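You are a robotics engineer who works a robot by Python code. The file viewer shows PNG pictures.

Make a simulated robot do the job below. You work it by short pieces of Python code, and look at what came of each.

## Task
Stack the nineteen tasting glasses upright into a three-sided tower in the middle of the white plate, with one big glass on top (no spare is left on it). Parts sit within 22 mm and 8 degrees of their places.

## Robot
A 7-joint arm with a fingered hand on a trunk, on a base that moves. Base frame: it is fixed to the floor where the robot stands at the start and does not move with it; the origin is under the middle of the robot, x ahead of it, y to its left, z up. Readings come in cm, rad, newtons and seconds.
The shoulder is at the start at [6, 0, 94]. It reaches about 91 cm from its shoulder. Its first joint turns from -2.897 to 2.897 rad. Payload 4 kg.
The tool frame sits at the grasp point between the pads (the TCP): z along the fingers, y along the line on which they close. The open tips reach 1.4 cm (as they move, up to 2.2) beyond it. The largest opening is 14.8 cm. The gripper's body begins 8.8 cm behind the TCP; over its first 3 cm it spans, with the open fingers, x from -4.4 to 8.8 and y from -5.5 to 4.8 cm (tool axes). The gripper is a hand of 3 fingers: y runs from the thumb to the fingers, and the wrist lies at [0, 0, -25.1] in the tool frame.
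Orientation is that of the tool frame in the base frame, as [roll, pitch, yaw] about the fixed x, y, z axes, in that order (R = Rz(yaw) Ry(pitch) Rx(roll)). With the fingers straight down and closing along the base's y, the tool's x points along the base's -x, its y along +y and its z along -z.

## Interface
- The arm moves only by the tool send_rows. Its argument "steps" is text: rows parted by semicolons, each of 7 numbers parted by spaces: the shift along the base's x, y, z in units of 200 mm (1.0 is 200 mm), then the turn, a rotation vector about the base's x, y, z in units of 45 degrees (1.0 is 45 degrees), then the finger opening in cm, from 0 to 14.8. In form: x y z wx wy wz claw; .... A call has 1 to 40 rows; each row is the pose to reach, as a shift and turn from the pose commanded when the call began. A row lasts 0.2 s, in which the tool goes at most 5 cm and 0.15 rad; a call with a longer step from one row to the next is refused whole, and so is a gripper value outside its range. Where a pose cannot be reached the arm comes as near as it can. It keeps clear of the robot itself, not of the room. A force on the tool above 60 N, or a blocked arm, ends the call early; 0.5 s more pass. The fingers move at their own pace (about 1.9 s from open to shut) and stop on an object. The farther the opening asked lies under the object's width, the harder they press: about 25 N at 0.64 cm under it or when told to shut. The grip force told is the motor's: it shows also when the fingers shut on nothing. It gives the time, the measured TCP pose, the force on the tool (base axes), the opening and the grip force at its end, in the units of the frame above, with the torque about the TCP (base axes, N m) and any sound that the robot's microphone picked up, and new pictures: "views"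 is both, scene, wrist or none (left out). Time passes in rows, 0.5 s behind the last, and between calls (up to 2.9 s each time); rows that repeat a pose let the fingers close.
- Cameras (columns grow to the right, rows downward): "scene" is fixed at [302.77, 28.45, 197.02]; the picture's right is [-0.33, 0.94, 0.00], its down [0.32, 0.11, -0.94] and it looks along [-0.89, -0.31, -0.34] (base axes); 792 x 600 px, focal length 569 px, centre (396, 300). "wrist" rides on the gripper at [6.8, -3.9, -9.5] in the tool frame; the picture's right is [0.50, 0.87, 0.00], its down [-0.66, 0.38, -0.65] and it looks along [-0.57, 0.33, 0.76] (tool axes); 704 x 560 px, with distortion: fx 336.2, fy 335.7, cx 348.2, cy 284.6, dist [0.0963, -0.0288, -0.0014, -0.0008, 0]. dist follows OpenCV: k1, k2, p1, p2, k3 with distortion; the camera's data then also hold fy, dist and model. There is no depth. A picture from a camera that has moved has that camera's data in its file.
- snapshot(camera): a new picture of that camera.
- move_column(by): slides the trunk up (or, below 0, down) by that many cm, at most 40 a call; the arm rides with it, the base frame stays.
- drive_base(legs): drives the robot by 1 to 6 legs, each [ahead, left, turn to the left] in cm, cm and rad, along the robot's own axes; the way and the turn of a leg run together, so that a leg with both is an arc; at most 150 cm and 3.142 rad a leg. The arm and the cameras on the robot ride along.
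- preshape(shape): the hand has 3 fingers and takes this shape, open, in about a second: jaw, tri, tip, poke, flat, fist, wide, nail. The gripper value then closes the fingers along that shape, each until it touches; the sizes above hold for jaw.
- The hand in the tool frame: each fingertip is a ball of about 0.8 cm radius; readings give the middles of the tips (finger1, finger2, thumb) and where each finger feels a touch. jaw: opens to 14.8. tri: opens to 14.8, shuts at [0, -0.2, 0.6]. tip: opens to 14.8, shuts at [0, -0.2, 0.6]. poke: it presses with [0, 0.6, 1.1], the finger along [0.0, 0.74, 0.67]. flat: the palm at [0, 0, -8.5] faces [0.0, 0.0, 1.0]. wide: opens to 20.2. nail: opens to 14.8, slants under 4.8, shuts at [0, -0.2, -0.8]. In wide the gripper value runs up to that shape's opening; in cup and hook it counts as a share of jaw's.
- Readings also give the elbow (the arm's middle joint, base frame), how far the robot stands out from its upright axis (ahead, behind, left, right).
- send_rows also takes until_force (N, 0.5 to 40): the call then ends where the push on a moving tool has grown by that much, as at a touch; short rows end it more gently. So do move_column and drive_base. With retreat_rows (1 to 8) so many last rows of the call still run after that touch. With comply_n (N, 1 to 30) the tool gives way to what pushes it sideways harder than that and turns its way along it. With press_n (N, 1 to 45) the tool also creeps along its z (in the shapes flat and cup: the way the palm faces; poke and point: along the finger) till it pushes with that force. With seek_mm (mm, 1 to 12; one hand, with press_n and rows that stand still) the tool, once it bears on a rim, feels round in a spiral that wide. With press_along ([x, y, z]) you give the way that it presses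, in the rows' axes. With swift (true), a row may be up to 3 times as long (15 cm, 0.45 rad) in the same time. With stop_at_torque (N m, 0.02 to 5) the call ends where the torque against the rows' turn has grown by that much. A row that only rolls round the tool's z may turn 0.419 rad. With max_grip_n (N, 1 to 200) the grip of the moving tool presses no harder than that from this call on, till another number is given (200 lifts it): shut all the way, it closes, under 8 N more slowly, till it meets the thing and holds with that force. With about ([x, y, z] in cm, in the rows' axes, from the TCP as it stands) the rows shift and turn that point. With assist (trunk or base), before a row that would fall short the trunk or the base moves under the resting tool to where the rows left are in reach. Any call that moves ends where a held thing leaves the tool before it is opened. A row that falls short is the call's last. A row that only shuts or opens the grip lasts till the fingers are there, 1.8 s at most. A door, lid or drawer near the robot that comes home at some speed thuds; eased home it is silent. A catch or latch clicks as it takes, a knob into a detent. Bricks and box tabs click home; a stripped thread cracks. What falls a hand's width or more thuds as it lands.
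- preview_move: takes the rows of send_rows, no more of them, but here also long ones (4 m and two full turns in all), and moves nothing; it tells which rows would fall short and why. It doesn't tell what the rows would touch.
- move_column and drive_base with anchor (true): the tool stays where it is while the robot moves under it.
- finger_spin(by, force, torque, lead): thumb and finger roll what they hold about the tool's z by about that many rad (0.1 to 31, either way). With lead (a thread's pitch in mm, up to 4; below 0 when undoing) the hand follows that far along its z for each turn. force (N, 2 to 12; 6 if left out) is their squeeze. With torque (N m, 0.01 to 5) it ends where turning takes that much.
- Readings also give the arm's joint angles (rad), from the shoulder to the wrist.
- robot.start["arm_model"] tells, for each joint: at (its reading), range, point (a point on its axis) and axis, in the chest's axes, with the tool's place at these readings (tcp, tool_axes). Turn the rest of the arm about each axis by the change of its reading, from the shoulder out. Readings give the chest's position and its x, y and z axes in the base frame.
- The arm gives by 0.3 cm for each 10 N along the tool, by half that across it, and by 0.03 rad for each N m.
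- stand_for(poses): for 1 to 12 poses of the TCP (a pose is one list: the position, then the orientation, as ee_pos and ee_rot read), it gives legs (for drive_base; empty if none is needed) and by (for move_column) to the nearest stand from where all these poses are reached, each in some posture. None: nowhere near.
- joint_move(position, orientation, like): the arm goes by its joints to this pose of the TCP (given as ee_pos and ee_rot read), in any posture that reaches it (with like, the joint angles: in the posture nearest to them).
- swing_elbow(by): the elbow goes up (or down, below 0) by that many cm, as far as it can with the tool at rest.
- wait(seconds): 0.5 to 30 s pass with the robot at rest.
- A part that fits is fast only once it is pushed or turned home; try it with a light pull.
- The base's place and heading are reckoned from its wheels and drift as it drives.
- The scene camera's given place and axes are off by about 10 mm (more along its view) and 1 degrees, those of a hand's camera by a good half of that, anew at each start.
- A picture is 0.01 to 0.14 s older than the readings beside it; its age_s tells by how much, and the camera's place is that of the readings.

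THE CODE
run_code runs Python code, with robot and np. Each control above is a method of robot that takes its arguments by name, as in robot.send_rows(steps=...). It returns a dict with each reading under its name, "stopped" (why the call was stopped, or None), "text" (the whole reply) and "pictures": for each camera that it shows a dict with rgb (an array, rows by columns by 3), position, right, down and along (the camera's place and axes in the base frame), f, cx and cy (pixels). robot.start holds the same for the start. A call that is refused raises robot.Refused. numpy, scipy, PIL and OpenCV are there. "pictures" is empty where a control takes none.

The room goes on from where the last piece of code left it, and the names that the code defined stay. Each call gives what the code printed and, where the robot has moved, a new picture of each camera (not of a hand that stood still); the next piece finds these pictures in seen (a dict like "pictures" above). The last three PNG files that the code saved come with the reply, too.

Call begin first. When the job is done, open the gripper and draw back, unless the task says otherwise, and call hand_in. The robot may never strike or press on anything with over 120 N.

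Request:
begin()

```text
The code runs in /workdir/runs/start0.
time: 0.0
ee_pos: [34.59, -19.18, 106.72]
ee_rot: [-3.141, 0.0, -3.141]
force: [0.0, 0.3, 0.3]
wrist_torque: [-0.01, -0.03, 0.01]
width: 14.81
gripper_force: 0.1
shape: jaw
fingertips: [[7.14, 4.07, 0.61], [-7.03, 4.05, 0.62], [0.0, -8.19, 0.67]]
joint angles: [0.546, -0.044, -0.042, 1.602, -0.002, 1.583, -2.159]
elbow: [7.86, -1.03, 127.89]
trunk travel left (down, up): [-37.5, 21.5]
robot x, y, heading: [-0.1, 0.01, -0.002]
stands out: [42.9, 28.5, 32.9, 28.3]
chest position: [-0.07, -0.01, 93.95]
chest axes: [[1.0, 0.0, 0.0], [0.0, 1.0, 0.0], [0.0, 0.0, 1.0]]
at 0 s; pictures: scene, wrist
```

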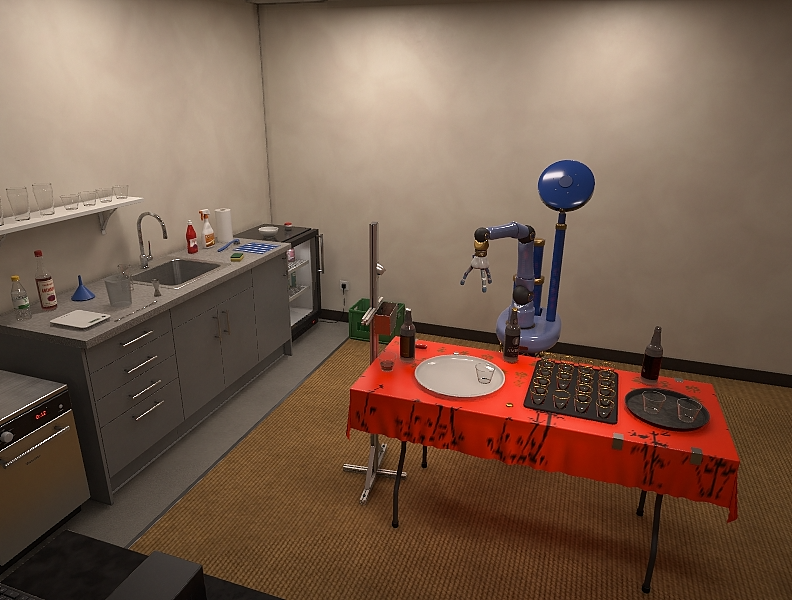

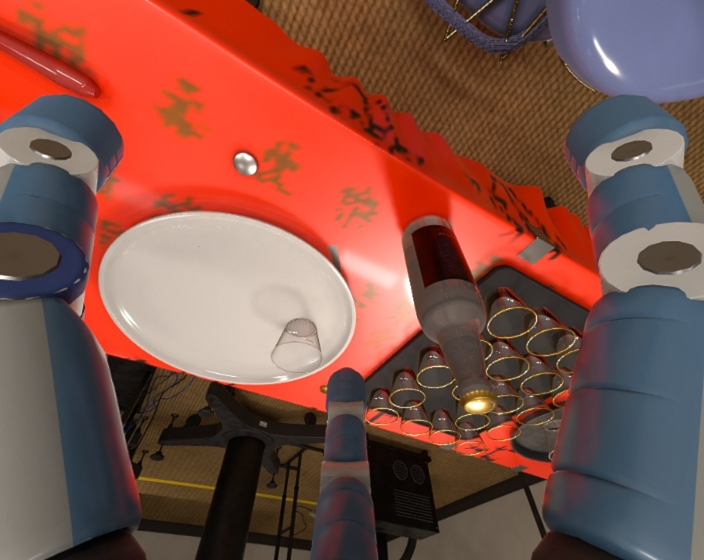

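```python
import json, time
from PIL import Image
s=robot.start
for k,v in s.items():
    if k=='pictures':
        for c,p in v.items():
            print(c,{kk:(vv if kk!='rgb' else vv.shape) for kk,vv in p.items()})
    else: print(k,':',v)
im=Image.fromarray(s['pictures']['scene']['rgb'])
im.crop((340,280,750,480)).resize((1640,800),Image.LANCZOS).save('a.png')
print([m for m in dir(robot) if not m.startswith('_')])
```

```text
stopped : None
text : time: 0.0
ee_pos: [34.59, -19.18, 106.72]
ee_rot: [-3.141, 0.0, -3.141]
force: [0.0, 0.3, 0.3]
wrist_torque: [-0.01, -0.03, 0.01]
width: 14.81
gripper_force: 0.1
shape: jaw
fingertips: [[7.14, 4.07, 0.61], [-7.03, 4.05, 0.62], [0.0, -8.19, 0.67]]
joint angles: [0.546, -0.044, -0.042, 1.602, -0.002, 1.583, -2.159]
elbow: [7.86, -1.03, 127.89]
trunk travel left (down, up): [-37.5, 21.5]
robot x, y, heading: [-0.1, 0.01, -0.002]
stands out: [42.9, 28.5, 32.9, 28.3]
chest position: [-0.07, -0.01, 93.95]
chest axes: [[1.0, 0.0, 0.0], [0.0, 1.0, 0.0], [0.0, 0.0, 1.0]]
time : 0.0
ee_pos : [34.59, -19.18, 106.72]
ee_rot : [-3.141, 0.0, -3.141]
force : [0.0, 0.3, 0.3]
wrist_torque : [-0.01, -0.03, 0.01]
width : 14.81
gripper_force : 0.1
shape : jaw
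fingertips : [[7.14, 4.07, 0.61], [-7.03, 4.05, 0.62], [0.0, -8.19, 0.67]]
joint angles : [0.546, -0.044, -0.042, 1.602, -0.002, 1.583, -2.159]
elbow : [7.86, -1.03, 127.89]
trunk travel left (down, up) : [-37.5, 21.5]
robot x, y, heading : [-0.1, 0.01, -0.002]
stands out : [42.9, 28.5, 32.9, 28.3]
chest position : [-0.07, -0.01, 93.95]
chest axes : [[1.0, 0.0, 0.0], [0.0, 1.0, 0.0], [0.0, 0.0, 1.0]]
scene {'position': array([302.77,  28.45, 197.02]), 'right': array([-0.3339,  0.9426,  0.    ]), 'down': array([ 0.3218,  0.114 , -0.9399]), 'along': array([-0.8859, -0.3139, -0.3414]), 'f': 568.9, 'cx': 396.0, 'cy': 300.0, 'age_s': 0.121, 'rgb': (600, 792, 3)}
wrist {'position': array([ 27.94, -22.95, 116.17]), 'right': array([-5.00e-01,  8.66e-01, -3.00e-04]), 'down': array([0.6556, 0.3788, 0.6533]), 'along': array([ 0.5658,  0.3264, -0.7571]), 'f': 336.2, 'cx': 348.2, 'cy': 284.6, 'fy': 335.7, 'dist': array([ 0.0963, -0.0288, -0.0014, -0.0008,  0.    ]), 'model': 'radial', 'age_s': 0.114, 'rgb': (560, 704, 3)}
arm_model : {'at': [0.54559, -0.04381, -0.04241, 1.60169, -0.00192, 1.58371, -2.15862], 'range': [[-2.86234, 2.86234], [-1.46608, 2.05949], [-2.56563, 2.56563], [0.03491, 2.56563], [-2.86234, 2.86234], [-2.00713, 2.00713], [-3.00197, 3.00197]], 'point': [[6.0, 0.0, -16.17], [6.0, 0.0, 0.02], [5.62, 0.23, 10.11], [7.77, -1.26, 33.81], [16.34, -6.98, 37.59], [34.64, -19.18, 37.88], [34.64, -19.18, 30.88]], 'axis': [[0.0, 0.0, -1.0], [0.5189, 0.8548, 0.0], [-0.0375, 0.0227, 0.999], [0.5546, 0.8321, 0.0019], [0.832, -0.5546, 0.0129], [0.5546, 0.8321, 0.0], [0.0, 0.0, -1.0]], 'slides': [False, False, False, False, False, False, False], 'tcp': [34.64, -19.18, 12.81], 'tool_axes': [[-1.0, 0.0, 0.0], [0.0, 1.0, 0.0], [0.0, 0.0, -1.0]]}
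['Refused', 'start']
at 0 s; pictures: a.png
```

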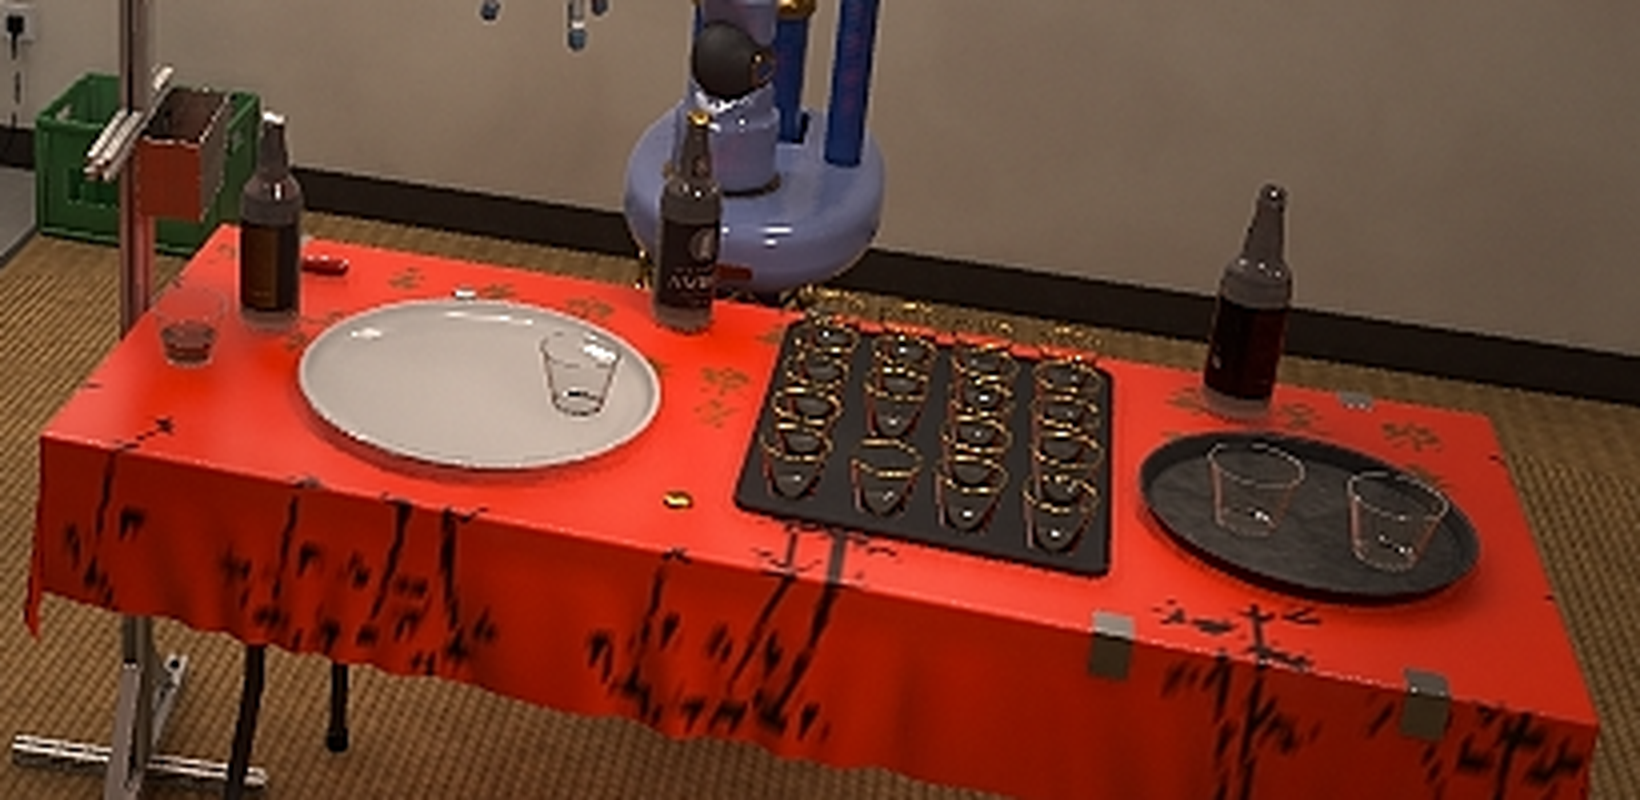

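```python
import cv2
from scipy.spatial.transform import Rotation as Rot
from PIL import ImageDraw
np.set_printoptions(precision=3,suppress=True,linewidth=150)
def camR(p): return np.array([p['right'],p['down'],p['along']],float)
def K(p): return np.array([[p['f'],0,p['cx']],[0,p.get('fy',p['f']),p['cy']],[0,0,1.]])
def ray(p,uv):
    uv=np.array(uv,float).reshape(-1,1,2)
    n=cv2.undistortPoints(uv,K(p),np.array(p.get('dist',np.zeros(5)),float)).reshape(-1,2)
    d=np.c_[n,np.ones(len(n))]@camR(p)
    return d/np.linalg.norm(d,axis=1,keepdims=True)
def proj(p,X):
    X=np.array(X,float).reshape(-1,3)
    c=(X-p['position'])@camR(p).T
    uv,_=cv2.projectPoints(c.reshape(-1,1,3),np.zeros(3),np.zeros(3),K(p),np.array(p.get('dist',np.zeros(5)),float))
    return uv.reshape(-1,2)
def onz(p,uv,z):
    d=ray(p,uv); t=(z-p['position'][2])/d[:,2]
    return p['position']+d*t[:,None]
def tri(obs):
    A=np.zeros((3,3));b=np.zeros(3)
    for p,uv in obs:
        d=ray(p,uv)[0];M=np.eye(3)-np.outer(d,d);A+=M;b+=M@p['position']
    X=np.linalg.solve(A,b)
    return X,[float(np.linalg.norm(proj(p,X)[0]-uv)) for p,uv in obs]
S0=s['pictures']['scene'];W0=s['pictures']['wrist']
print('cap',tri([(S0,(514.5,310)),(W0,(478,403))]))
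print('silver cap',tri([(S0,(456,353)),(W0,(245,162))]))
print('gold cap',tri([(S0,(509.5,404.5)),(W0,(324,388))]))
print('glass bottom',tri([(S0,(484.5,380.5)),(W0,(300,328))]))
print('glass top',tri([(S0,(485,367)),(W0,(296,357))]))
```

```text
cap (array([ 44.972,  -2.077, 100.755]), [2.406696635039395, 16.207579069803913])
silver cap (array([ 48.615, -27.75 ,  74.546]), [3.826156966680058, 17.44717173526609])
gold cap (array([88.296,  4.421, 74.109]), [2.8525175889286225, 5.439091979873461])
glass bottom (array([72.371, -9.051, 74.89 ]), [3.3442668380141614, 8.463688153292038])
glass top (array([72.02 , -9.184, 81.535]), [3.5186671660926403, 9.676585589204459])
at 0 s; pictures: none, as the robot has not moved
```

```python
def sc(u,v): return (340+u/4,280+v/4)
pts={'plateL':(300,370),'plateR':(660,395),'plateFar':(480,298),'plateNear':(480,467),'trayBL':(790,322),'trayBR':(1112,365),'trayFL':(735,500),'trayFR':(1108,575),
'rtrayL':(1140,480),'rtrayR':(1478,550),'big1':(1252,522),'big2':(1385,557),'bot1':(270,325),'bot2':(683,320),'bot3':(1237,408),'drink':(188,358),'spare':(580,402),'tFL':(42,435),'tFR':(1595,720),'tBR':(1487,413),'tBL':(222,226)}
for k,v in pts.items(): print(k,onz(S0,sc(*v),74.5)[0])
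for k,v in {'plL':(99,275),'plR':(355,300),'plT':(200,212),'plB':(260,383),'gl':(300,328),'bot':(428,238)}.items(): print(k,onz(W0,v,75)[0])
Image.fromarray(W0['rgb']).resize((1408,1120),Image.LANCZOS).save('a.png')
```

```text
plateL [ 75.348 -42.72   74.5  ]
plateR [67.522 -2.087 74.5  ]
plateFar [ 49.281 -27.476  74.5  ]
plateNear [ 90.423 -17.619  74.5  ]
trayBL [43.29  9.76 74.5 ]
trayBR [42.342 46.651 74.5  ]
trayFL [88.252  9.129 74.5  ]
trayFR [90.522 45.749 74.5  ]
rtrayL [69.698 49.143 74.5  ]
rtrayR [73.199 80.859 74.5  ]
big1 [74.961 59.798 74.5  ]
big2 [77.763 71.892 74.5  ]
bot1 [ 65.255 -49.772  74.5  ]
bot2 [47.091 -2.63  74.5  ]
bot3 [48.891 59.83  74.5  ]
drink [ 76.835 -56.113  74.5  ]
spare [ 72.243 -10.369  74.5  ]
tFL [ 99.671 -64.817  74.5  ]
tFR [101.201  86.309  74.5  ]
tBR [40.782 86.249 74.5  ]
tBL [ 38.956 -65.312  74.5  ]
plL [ 75.979 -38.852  75.   ]
plR [61.105 -2.494 75.   ]
plT [ 57.511 -28.793  75.   ]
plB [92.089 -7.584 75.   ]
gl [72.101 -7.56  75.   ]
bot [45.319  0.299 75.   ]
at 0 s; pictures: a.png
```

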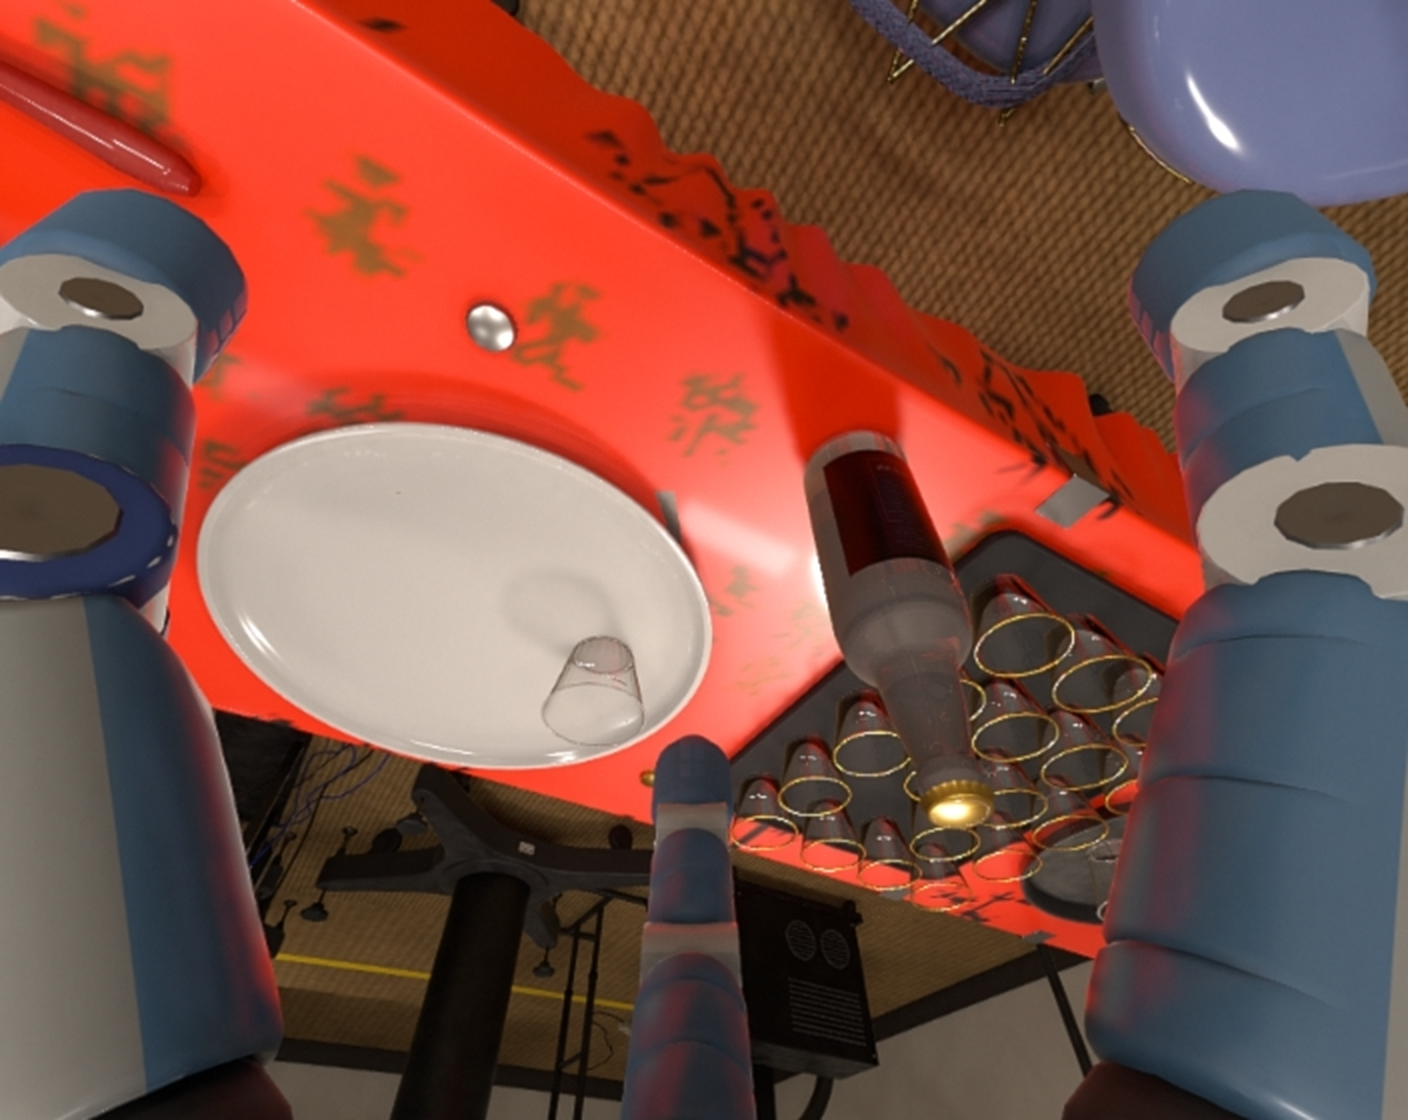

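```python
import pickle,os
LAST={}
PICS=[]
def upd(r):
    global LAST
    LAST=r
    return r
def Rof(r): return Rot.from_euler('xyz',r['ee_rot'])
def brief(r):
    print('t',r['time'],'pos',r['ee_pos'],'rot',r['ee_rot'],'F',r['force'],'w',r['width'],'gf',r['gripper_force'],'stop',r['stopped'])
t0=time.time()
r=upd(robot.move_column(by=20))
print(r['text']);print(time.time()-t0)
r2=robot.snapshot(camera='scene');print(r2.keys())
im=Image.fromarray(r2['pictures']['scene']['rgb'])
im.crop((430,100,630,400)).resize((800,1200),Image.LANCZOS).save('a.png')
```

```text
time: 2.9
ee_pos: [34.79, -18.98, 126.62]
ee_rot: [-3.141, 0.0, -3.141]
force: [-0.1, 0.3, 0.2]
wrist_torque: [-0.01, -0.01, 0.0]
width: 14.81
gripper_force: 0.0
shape: jaw
fingertips: [[7.14, 4.07, 0.61], [-7.03, 4.05, 0.62], [0.0, -8.19, 0.67]]
joint angles: [0.545, -0.044, -0.044, 1.599, -0.002, 1.587, -2.157]
elbow: [7.77, -1.25, 147.59]
trunk travel left (down, up): [-57.5, 1.5]
robot x, y, heading: [-0.1, 0.01, -0.002]
stands out: [42.9, 28.5, 32.9, 28.2]
chest position: [0.03, 0.02, 113.76]
chest axes: [[1.0, 0.0, -0.0001], [0.0, 1.0, -0.0001], [0.0001, 0.0001, 1.0]]
1.8176367282867432
dict_keys(['stopped', 'text', 'taken', 'pictures'])
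at 3 s; pictures: scene, wrist, a.png
```

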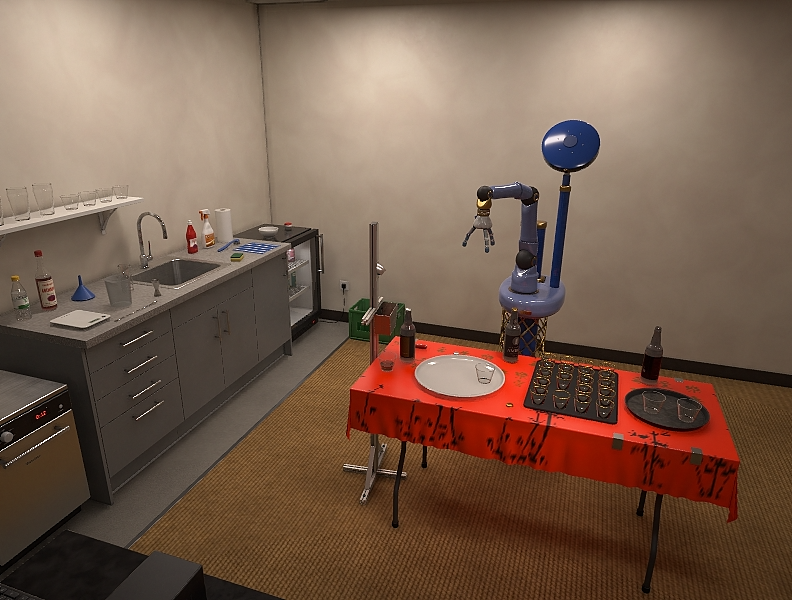

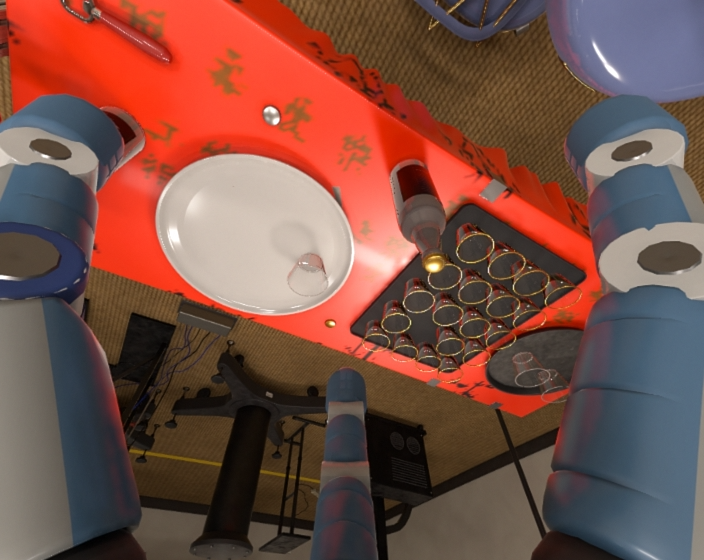

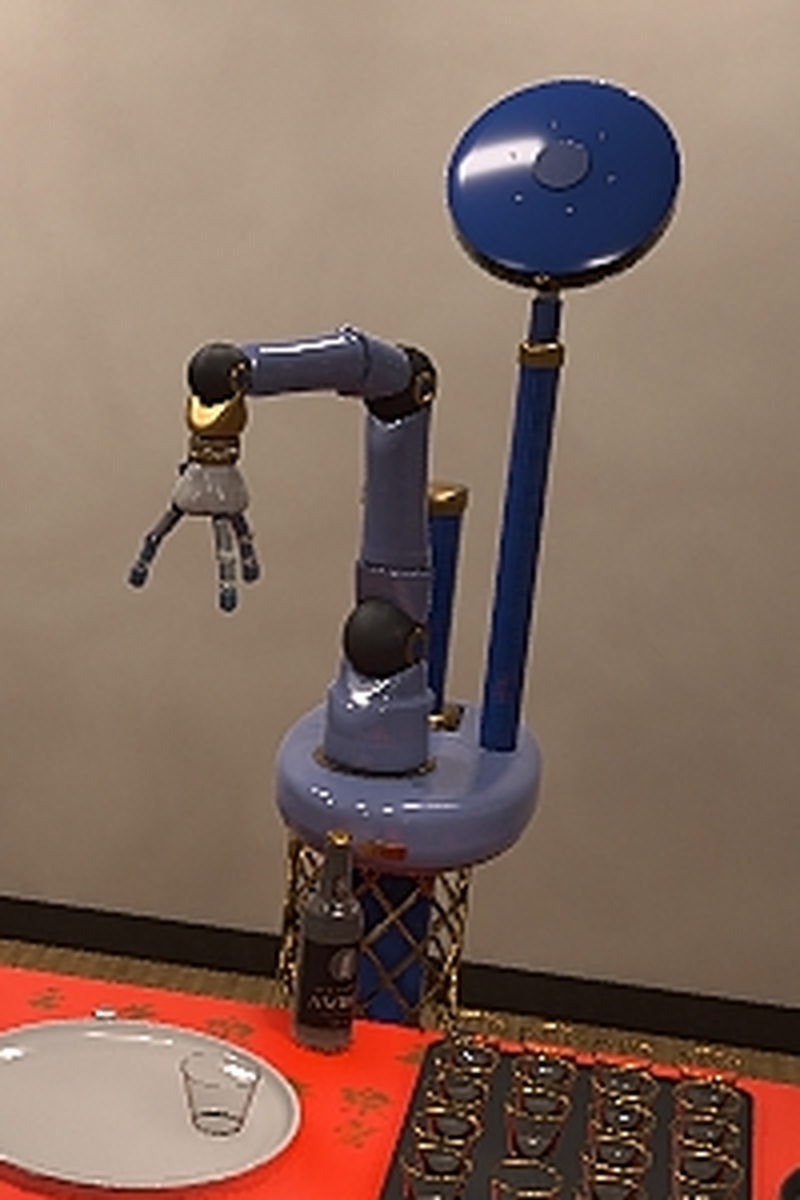

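```python
RD=Rot.from_matrix(np.diag([-1.,1,-1]))
def Rdown(yaw_deg): return Rot.from_euler('z',yaw_deg,degrees=True)*RD
W=14.8
def mkrows(way,p0,R0,step=3.0,astep=0.12,w0=None):
    # way: list of (pos,Rot,width)
    rows=[];pa,Ra=np.array(p0,float),R0
    for (pb,Rb,w) in way:
        pb=np.array(pb,float)
        rv=(Rb*Ra.inv()).as_rotvec()
        n=max(1,int(np.ceil(max(np.linalg.norm(pb-pa)/step,np.linalg.norm(rv)/astep))))
        for i in range(1,n+1):
            p=pa+(pb-pa)*i/n;R=Rot.from_rotvec(rv*i/n)*Ra
            rows.append((p,R,w))
        pa,Ra=pb,Rb
    return rows
def fmt(rows,p0,R0):
    return '; '.join(' '.join('%.5f'%x for x in [*((p-p0)/20),*((R*R0.inv()).as_rotvec()/(np.pi/4)),w]) for p,R,w in rows)
def cur(): return np.array(LAST['ee_pos'],float),Rof(LAST)
def go(pos=None,R=None,w=None,step=3.0,astep=0.12,views=None,check=True,**kw):
    global W
    p0,R0=cur()
    if pos is None: pos=p0
    if R is None: R=R0
    if not isinstance(R,Rot): R=Rdown(R)
    if w is None: w=W
    rows=mkrows([(pos,R,w)],p0,R0,step,astep)
    while rows:
        ch,rows=rows[:38],rows[38:]
        p0,R0=cur()
        a=dict(steps=fmt(ch,p0,R0),**kw)
        if views and not rows: a['views']=views
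        r=upd(robot.send_rows(**a));W=w
        if r['stopped']: 
            print('STOPPED',r['stopped']);break
    if check and not r['stopped']:
        e=np.linalg.norm(np.array(r['ee_pos'])-pos);ea=(Rof(r)*R.inv()).magnitude()
        if e>0.6 or ea>0.03: print('off target',e,ea,r['text'][-400:])
    return r
def prev(pos,R):
    p0,R0=cur()
    if not isinstance(R,Rot): R=Rdown(R)
    return robot.preview_move(steps=fmt([(np.array(pos,float),R,W)],p0,R0))['text']
def snap(name=None):
    r=robot.snapshot(camera='wrist');p=r['pictures']['wrist']
    p['ee_pos']=np.array(LAST['ee_pos']);p['ee_R']=Rof(LAST).as_matrix();p['base']=LAST['robot x, y, heading'];p['name']=name
    PICS.append(p);return p
def save(p,fn='a.png',box=None,sc=2):
    im=Image.fromarray(p['rgb'])
    if box: im=im.crop(box)
    im.resize((int(im.width*sc),int(im.height*sc)),Image.LANCZOS).save(fn)
W0['ee_pos']=np.array(s['ee_pos']);W0['ee_R']=Rof(s).as_matrix();PICS.append(W0)
p=snap('p1')
print(prev([55,20,115],0))
print(prev([55,-25,112],0))
```

```text
every row is in reach
fingertips at the last pose, as now bent (base frame): [[47.8, 23.9, 114.6], [62.0, 23.9, 114.6], [54.8, 11.6, 114.6]]
every row is in reach
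fingertips at the last pose, as now bent (base frame): [[47.8, -21.1, 111.6], [62.0, -21.1, 111.6], [54.8, -33.4, 111.6]]
at 3 s; pictures: scene, wrist
```

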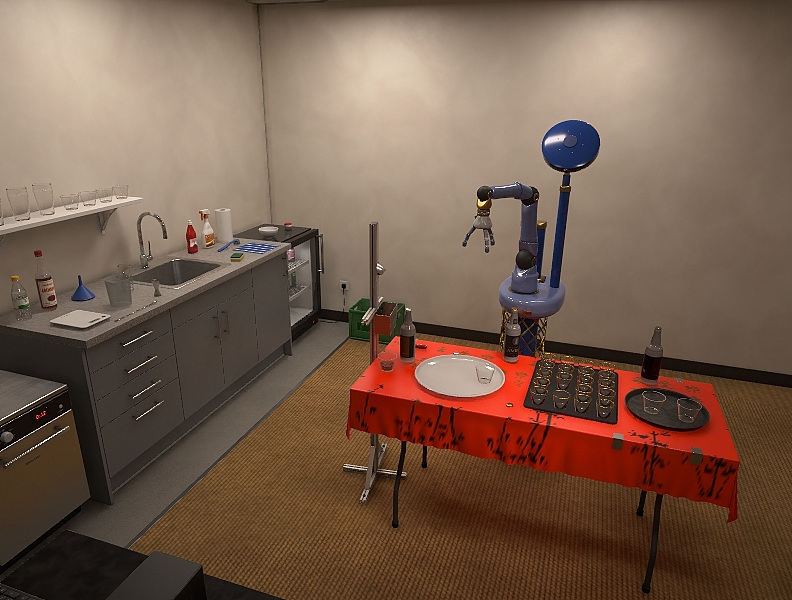

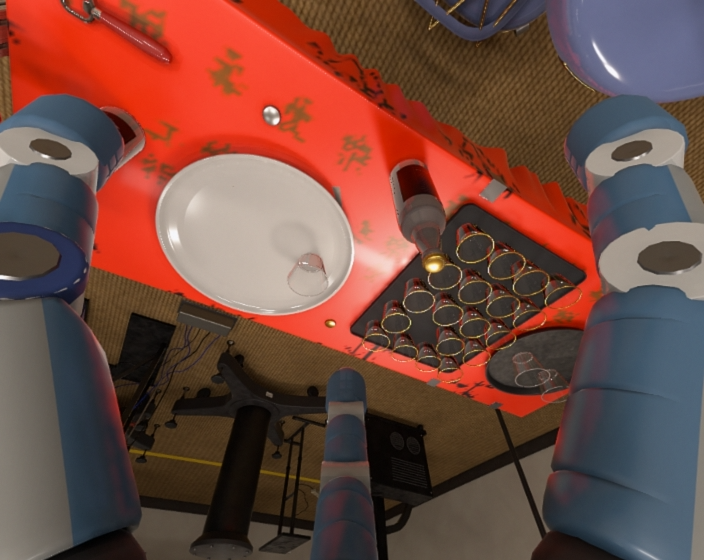

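```python
t0=time.time()
brief(go([55,-25,112],0)); p=snap('plate1'); save(p,'a.png')
brief(go([55,20,112],0)); p=snap('tray1'); save(p,'b.png')
print(time.time()-t0,LAST['chest position'],LAST['joint angles'],LAST['elbow'])
```

```text
t 5.2 pos [54.73, -25.18, 112.02] rot [3.139, -0.004, -3.141] F [-1.0, 0.1, 0.1] w 14.81 gf 0.0 stop None
t 8.8 pos [55.04, 20.0, 112.03] rot [-3.138, 0.005, 3.141] F [-0.8, -0.5, 0.3] w 14.81 gf 0.1 stop None
8.810009002685547 [0.02, -0.0, 113.76] [-0.274, 0.55, 0.185, 1.25, -0.105, 1.347, -1.114] [26.16, 6.06, 140.62]
at 9 s; pictures: scene, wrist, a.png, b.png
```

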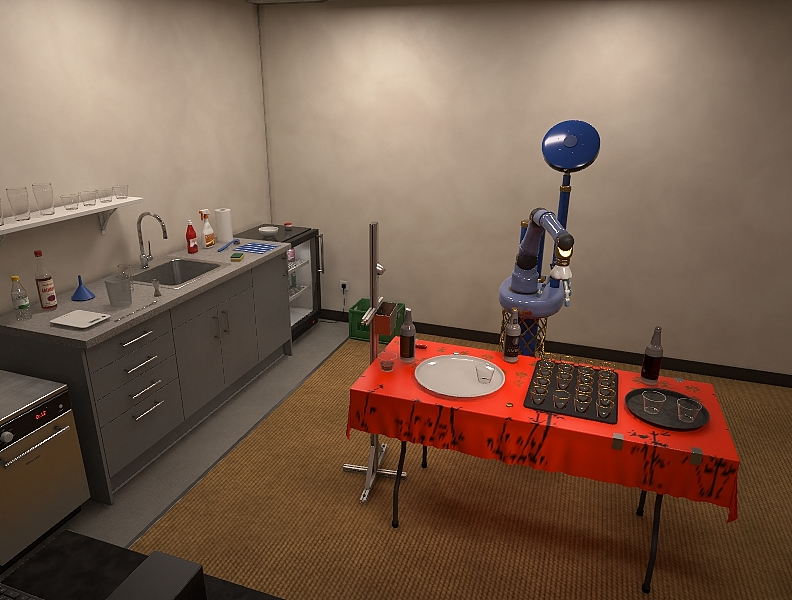

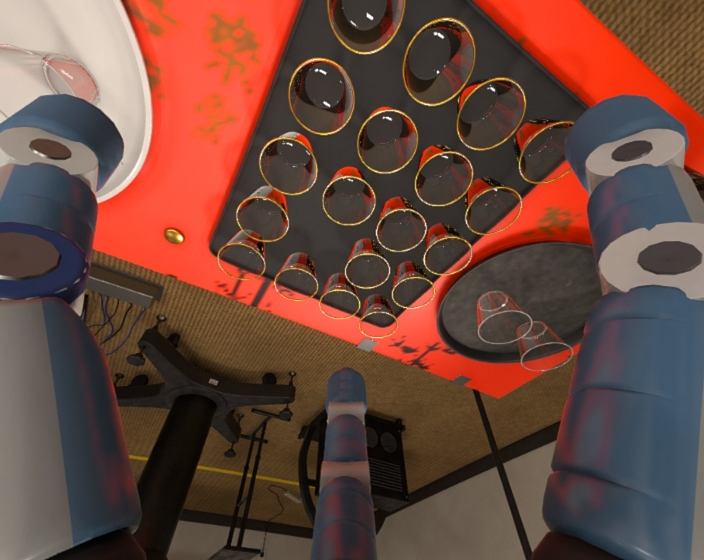

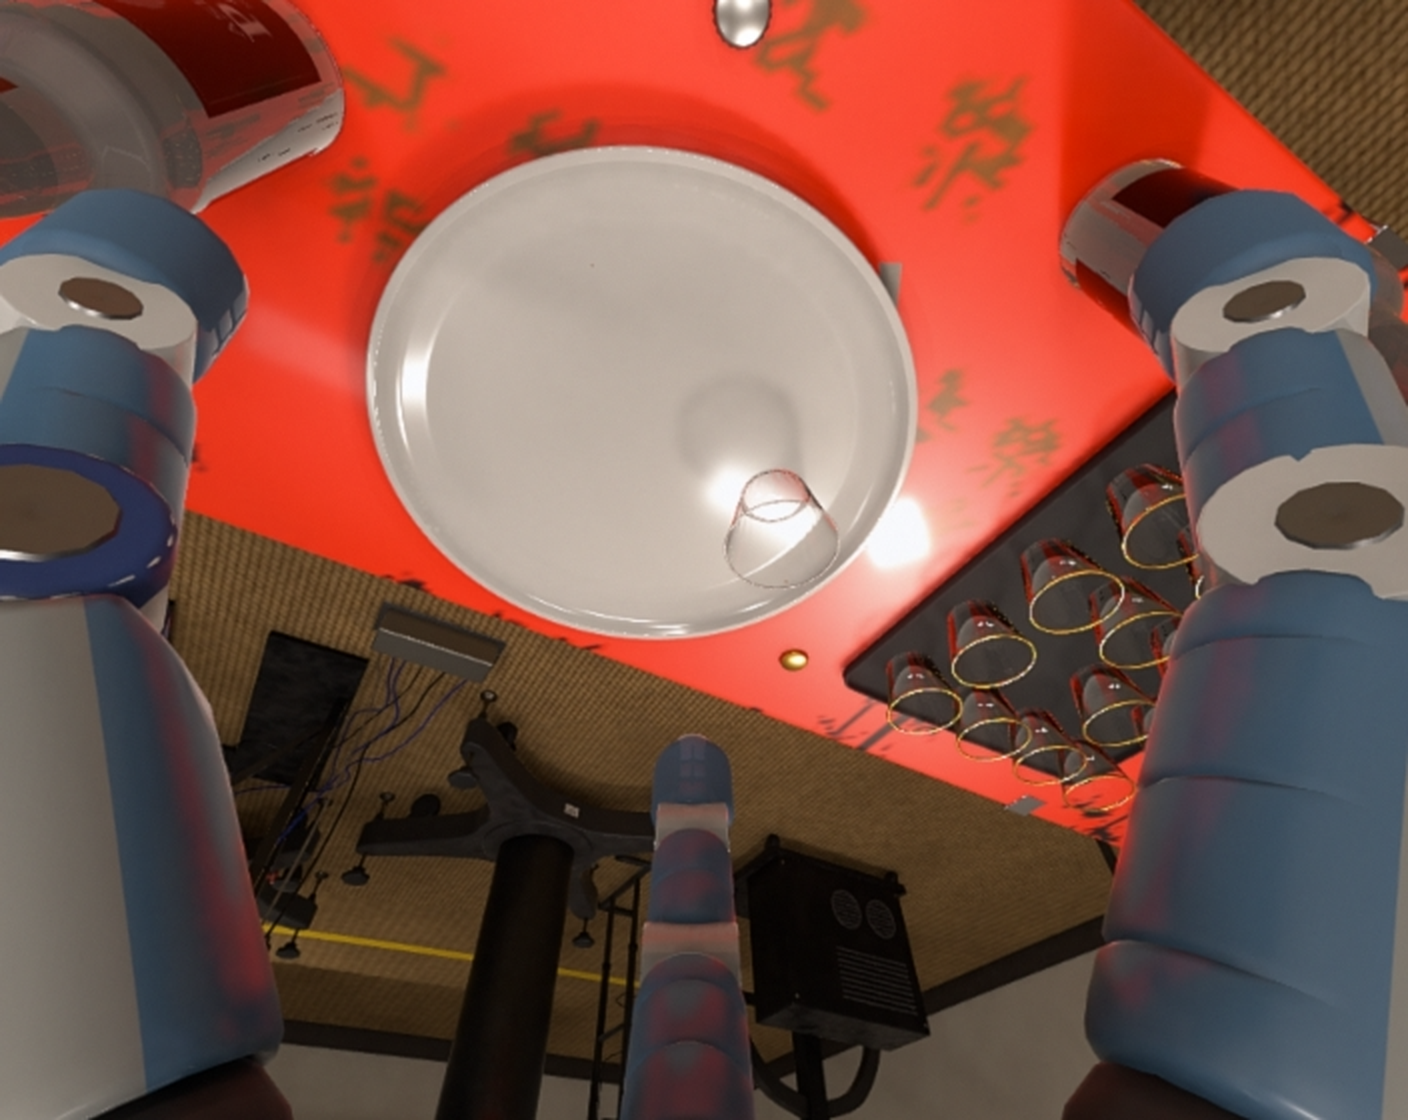

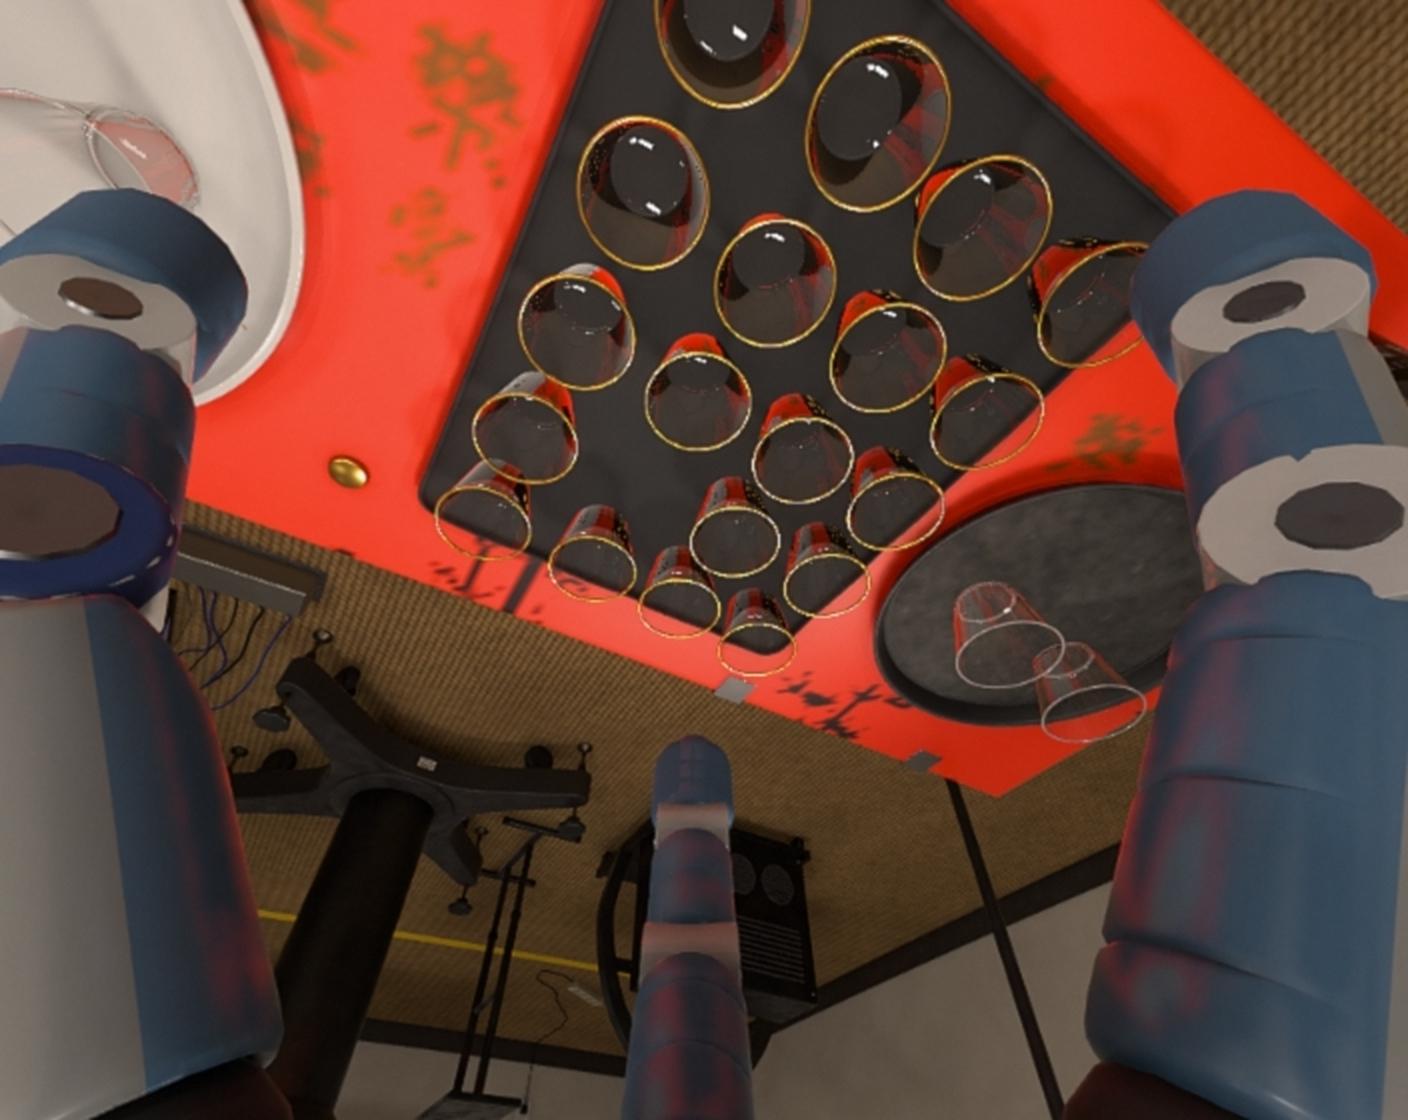

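```python
views=[([58,22,100],0),([60,28,100],-60),([62,30,104],-120),([62,28,104],-180),([62,22,102],60),([50,42,108],10)]
for i,(q,y) in enumerate(views):
    t=prev(q,y) if i==0 else ''
    r=go(q,y,astep=0.14);brief(r);p=snap('tray%d'%(i+2))
def sheet(ps,fn='a.png',cols=3):
    n=len(ps);rows=(n+cols-1)//cols
    im=Image.new('RGB',(704*cols,560*rows))
    for i,p in enumerate(ps): im.paste(Image.fromarray(p['rgb'] if isinstance(p,dict) else p),(704*(i%cols),560*(i//cols)))
    im.save(fn)
sheet(PICS[-6:]);print(LAST['joint angles'])
```

```text
t 10.2 pos [58.05, 22.0, 100.1] rot [-3.139, 0.004, 3.141] F [-0.4, -0.5, -0.7] w 14.81 gf 0.1 stop None
t 12.2 pos [60.08, 27.83, 99.92] rot [3.136, -0.003, 2.093] F [-0.4, 0.4, -0.2] w 14.81 gf 0.1 stop None
t 14.1 pos [61.89, 30.22, 104.05] rot [-3.138, 0.004, 1.048] F [0.5, -0.4, 0.0] w 14.81 gf 0.0 stop None
t 16.0 pos [62.11, 27.96, 103.99] rot [3.138, -0.003, 0.0] F [-0.5, 0.0, -0.2] w 14.81 gf 0.1 stop None
off target 1.684161512444692 0.5664030321141468 e arm can: row 12 (row 12: joint 7 at its end (1 is at the shoulder); short by 0.4 cm and 0.14 rad)
joints allow a turn about the tool's z of: [0.0, -5.934]
trunk travel left (down, up): [-57.5, 1.5]
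robot x, y, heading: [-0.1, 0.01, -0.002]
stands out: [71.1, 28.5, 32.9, 26.1]
chest position: [0.03, 0.03, 113.79]
chest axes: [[1.0, 0.0002, -0.0001], [-0.0002, 1.0, -0.0001], [0.0001, 0.0001, 1.0]]
t 19.1 pos [62.06, 23.58, 102.58] rot [-3.139, -0.001, -1.528] F [0.0, -1.0, 0.4] w 14.81 gf 0.2 stop None
off target 22.689969149384055 1.439063227843114 far as the arm can: row 1 (row 1: joint 7 at its end (1 is at the shoulder); short by 2.1 cm and 0.14 rad)
joints allow a turn about the tool's z of: [0.0, -5.934]
trunk travel left (down, up): [-57.5, 1.5]
robot x, y, heading: [-0.1, 0.01, -0.002]
stands out: [71.1, 28.5, 32.9, 26.1]
chest position: [0.03, 0.03, 113.79]
chest axes: [[1.0, 0.0, -0.0001], [0.0, 1.0, -0.0002], [0.0001, 0.0002, 1.0]]
t 19.3 pos [62.07, 23.57, 102.57] rot [-3.139, -0.001, -1.528] F [0.2, -0.2, 0.0] w 14.81 gf 0.0 stop None
[-0.86, 1.421, -1.772, 0.934, 1.567, 1.817, 3.007]
at 19 s; pictures: scene, wrist
```

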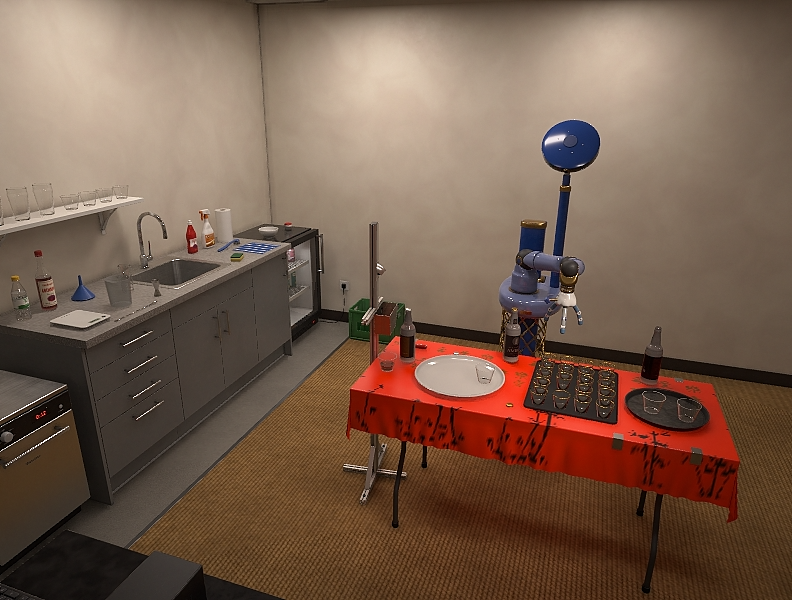

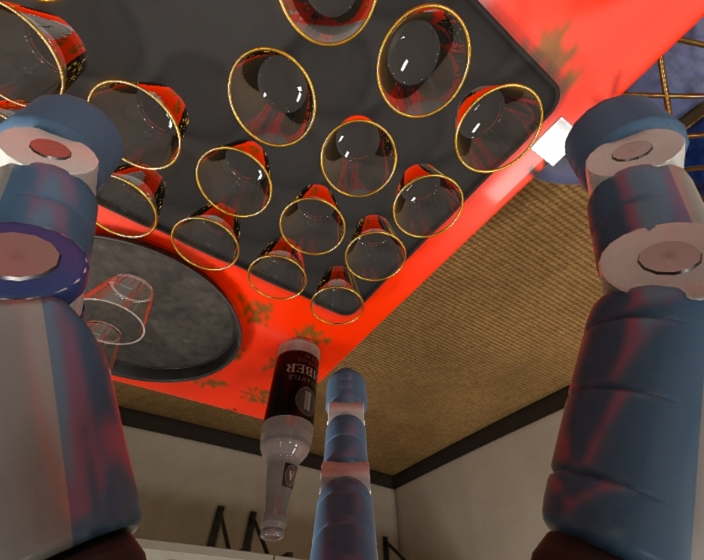

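```python
def curyaw():
    M=(Rof(LAST)*RD.inv()).as_matrix();y=np.degrees(np.arctan2(M[1,0],M[0,0]))
    j=LAST['joint angles']
    est=np.degrees(-j[0]-j[6]-1.57)
    return y+360*np.round((est-y)/360)
print(curyaw(),LAST['elbow'])
def go(pos=None,yaw=None,w=None,step=3.0,astep=0.14,views=None,check=True,R=None,hold=0,**kw):
    global W
    p0,R0=cur()
    if pos is None: pos=p0
    pos=np.array(pos,float)
    y0=curyaw()
    if yaw is None: yaw=y0
    if w is None: w=W
    if R is None:
        R=Rdown(yaw)
        k=max(1,int(np.ceil(abs(yaw-y0)/90)))
        way=[(p0+(pos-p0)*i/k,Rdown(y0+(yaw-y0)*i/k),w) for i in range(1,k+1)]
    else: way=[(pos,R,w)]
    rows=mkrows(way,p0,R0,step,astep)
    rows+= [rows[-1]]*hold
    while rows:
        ch,rows=rows[:38],rows[38:]
        p0,R0=cur()
        a=dict(steps=fmt(ch,p0,R0),**kw)
        if views and not rows: a['views']=views
        r=upd(robot.send_rows(**a));W=w
        if r['stopped']: 
            print('STOPPED',r['stopped']);break
    if check and not r['stopped']:
        e=np.linalg.norm(np.array(r['ee_pos'])-pos);ea=(Rof(r)*R.inv()).magnitude()
        if e>0.8 or ea>0.04: 
            print(r['text']);raise Exception('off target %.2f %.3f'%(e,ea))
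    return r
r=go([58,24,108],-150);brief(r);print(LAST['elbow'],LAST['joint angles'])
r=upd(robot.swing_elbow(by=30));print(r['text'])
sheet(PICS[-6:])
```

```text
-267.5479510959898 [30.37, 22.8, 119.54]
t 22.9 pos [57.8, 24.03, 108.06] rot [-3.138, 0.0, 0.528] F [-0.6, -0.4, 0.0] w 14.81 gf 0.1 stop None
[25.98, 24.33, 126.89] [-0.998, 1.18, -1.545, 1.091, 1.213, 1.728, 0.927]
time: 24.9
ee_pos: [57.89, 23.95, 107.9]
ee_rot: [-3.141, -0.001, 0.526]
force: [0.1, 0.1, 0.7]
wrist_torque: [-0.02, -0.03, -0.02]
width: 14.81
gripper_force: 0.1
shape: jaw
fingertips: [[7.14, 4.07, 0.61], [-7.03, 4.05, 0.62], [0.0, -8.19, 0.67]]
joint angles: [-0.534, 0.723, -0.19, 1.093, 0.129, 1.339, 1.405]
elbow: [27.82, 12.16, 137.04]
out of reach, approached as far as the arm can: row 1
trunk travel left (down, up): [-57.5, 1.5]
robot x, y, heading: [-0.1, 0.01, -0.002]
stands out: [67.0, 28.5, 33.6, 26.1]
chest position: [-0.01, 0.1, 113.96]
chest axes: [[1.0, 0.0001, 0.0], [-0.0001, 1.0, -0.0004], [0.0, 0.0004, 1.0]]
at 25 s; pictures: scene, wrist
```

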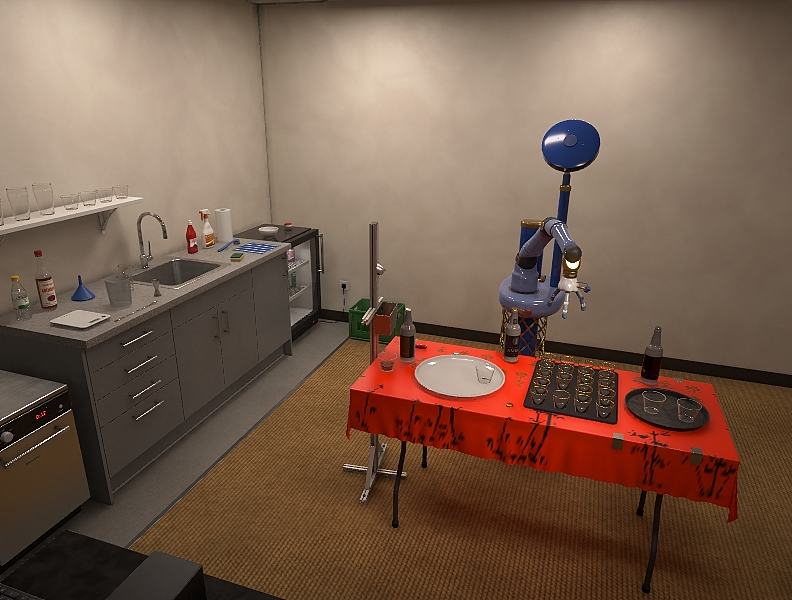

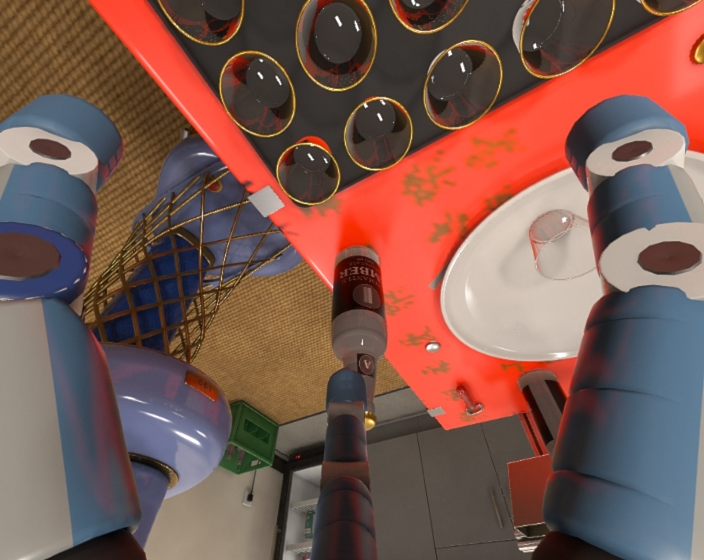

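```python
p=snap('tray8')
from scipy.optimize import least_squares
from scipy.ndimage import map_coordinates,gaussian_filter
T1=[q for q in PICS if q.get('name')=='tray1'][0]
uvs=np.array([(733,5),(878,124),(983,227),(1105,303),(643,192),(776,282),(888,357),(986,420),(576,331),(698,400),(802,459),(895,510),(525,437),(735,540),(827,583),(483,523),(592,568),(679,608),(757,649)])/2
G0=onz(T1,uvs,82.)
print(G0)
print(onz(T1,[(577/2,190/2),(710/2,195/2)],82))
CAL=np.zeros(6)
def cal(p,c=None):
    c=CAL if c is None else c
    q=dict(p);Rc=camR(p)
    U,_,Vt=np.linalg.svd(Rc);Rc=U@Vt
    R2=Rot.from_rotvec(c[:3]).as_matrix()@Rc
    q['right'],q['down'],q['along']=R2
    q['position']=p['position']+Rc.T@c[3:6]
    return q
def circ(c,r,n=72,nrm=None):
    a=np.arange(n)*2*np.pi/n
    P=np.c_[r*np.cos(a),r*np.sin(a),0*a]
    if nrm is not None: P=Rot.from_rotvec([nrm[0],nrm[1],0]).apply(P)
    return np.array(c)+P
def overlay(p,circles,fn='a.png',sc=2,box=None,pts=None,col=(0,255,255),labels=None):
    q=cal(p);im=Image.fromarray(p['rgb']).resize((p['rgb'].shape[1]*sc,p['rgb'].shape[0]*sc),Image.LANCZOS);d=ImageDraw.Draw(im)
    for k,(c,r) in enumerate(circles):
        P=circ(c,r,48)
        dd=(P-q['position']);dd/=np.linalg.norm(dd,axis=1,keepdims=True)
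        if (dd@q['along']).min()<0.5: continue
        for u,v in (proj(q,P)+.5)*sc: d.ellipse((u-1,v-1,u+1,v+1),fill=col)
        if labels is not None:
            u,v=(proj(q,c)[0]+.5)*sc;d.text((u,v),str(labels[k]),fill=col)
    if pts is not None:
        for u,v in (np.array(pts)+.5)*sc: d.ellipse((u-1,v-1,u+1,v+1),fill=(0,255,0))
    if box: im=im.crop([b*sc for b in box])
    if fn: im.save(fn)
    return im
tr=[q for q in PICS if (q.get('name') or '').startswith('tray')]
ims=[np.array(overlay(q,[(g,3.8) for g in G0],None,1)) for q in tr]
sheet(ims[:6],'a.png')
```

```text
[[48.995 18.065 82.   ]
 [49.112 26.371 82.   ]
 [49.871 34.112 82.   ]
 [49.449 42.922 82.   ]
 [57.242 17.793 82.   ]
 [57.403 26.198 82.   ]
 [57.633 34.506 82.   ]
 [57.819 42.696 82.   ]
 [65.586 17.574 82.   ]
 [65.727 25.961 82.   ]
 [65.943 34.232 82.   ]
 [66.098 42.48  82.   ]
 [73.817 17.433 82.   ]
 [74.166 34.045 82.   ]
 [74.2   42.624 82.   ]
 [82.131 17.311 82.   ]
 [82.131 25.928 82.   ]
 [82.526 33.872 82.   ]
 [83.45  42.115 82.   ]]
[[58.885 14.841 82.   ]
 [55.624 20.838 82.   ]]
at 25 s; pictures: none, as the robot has not moved
```

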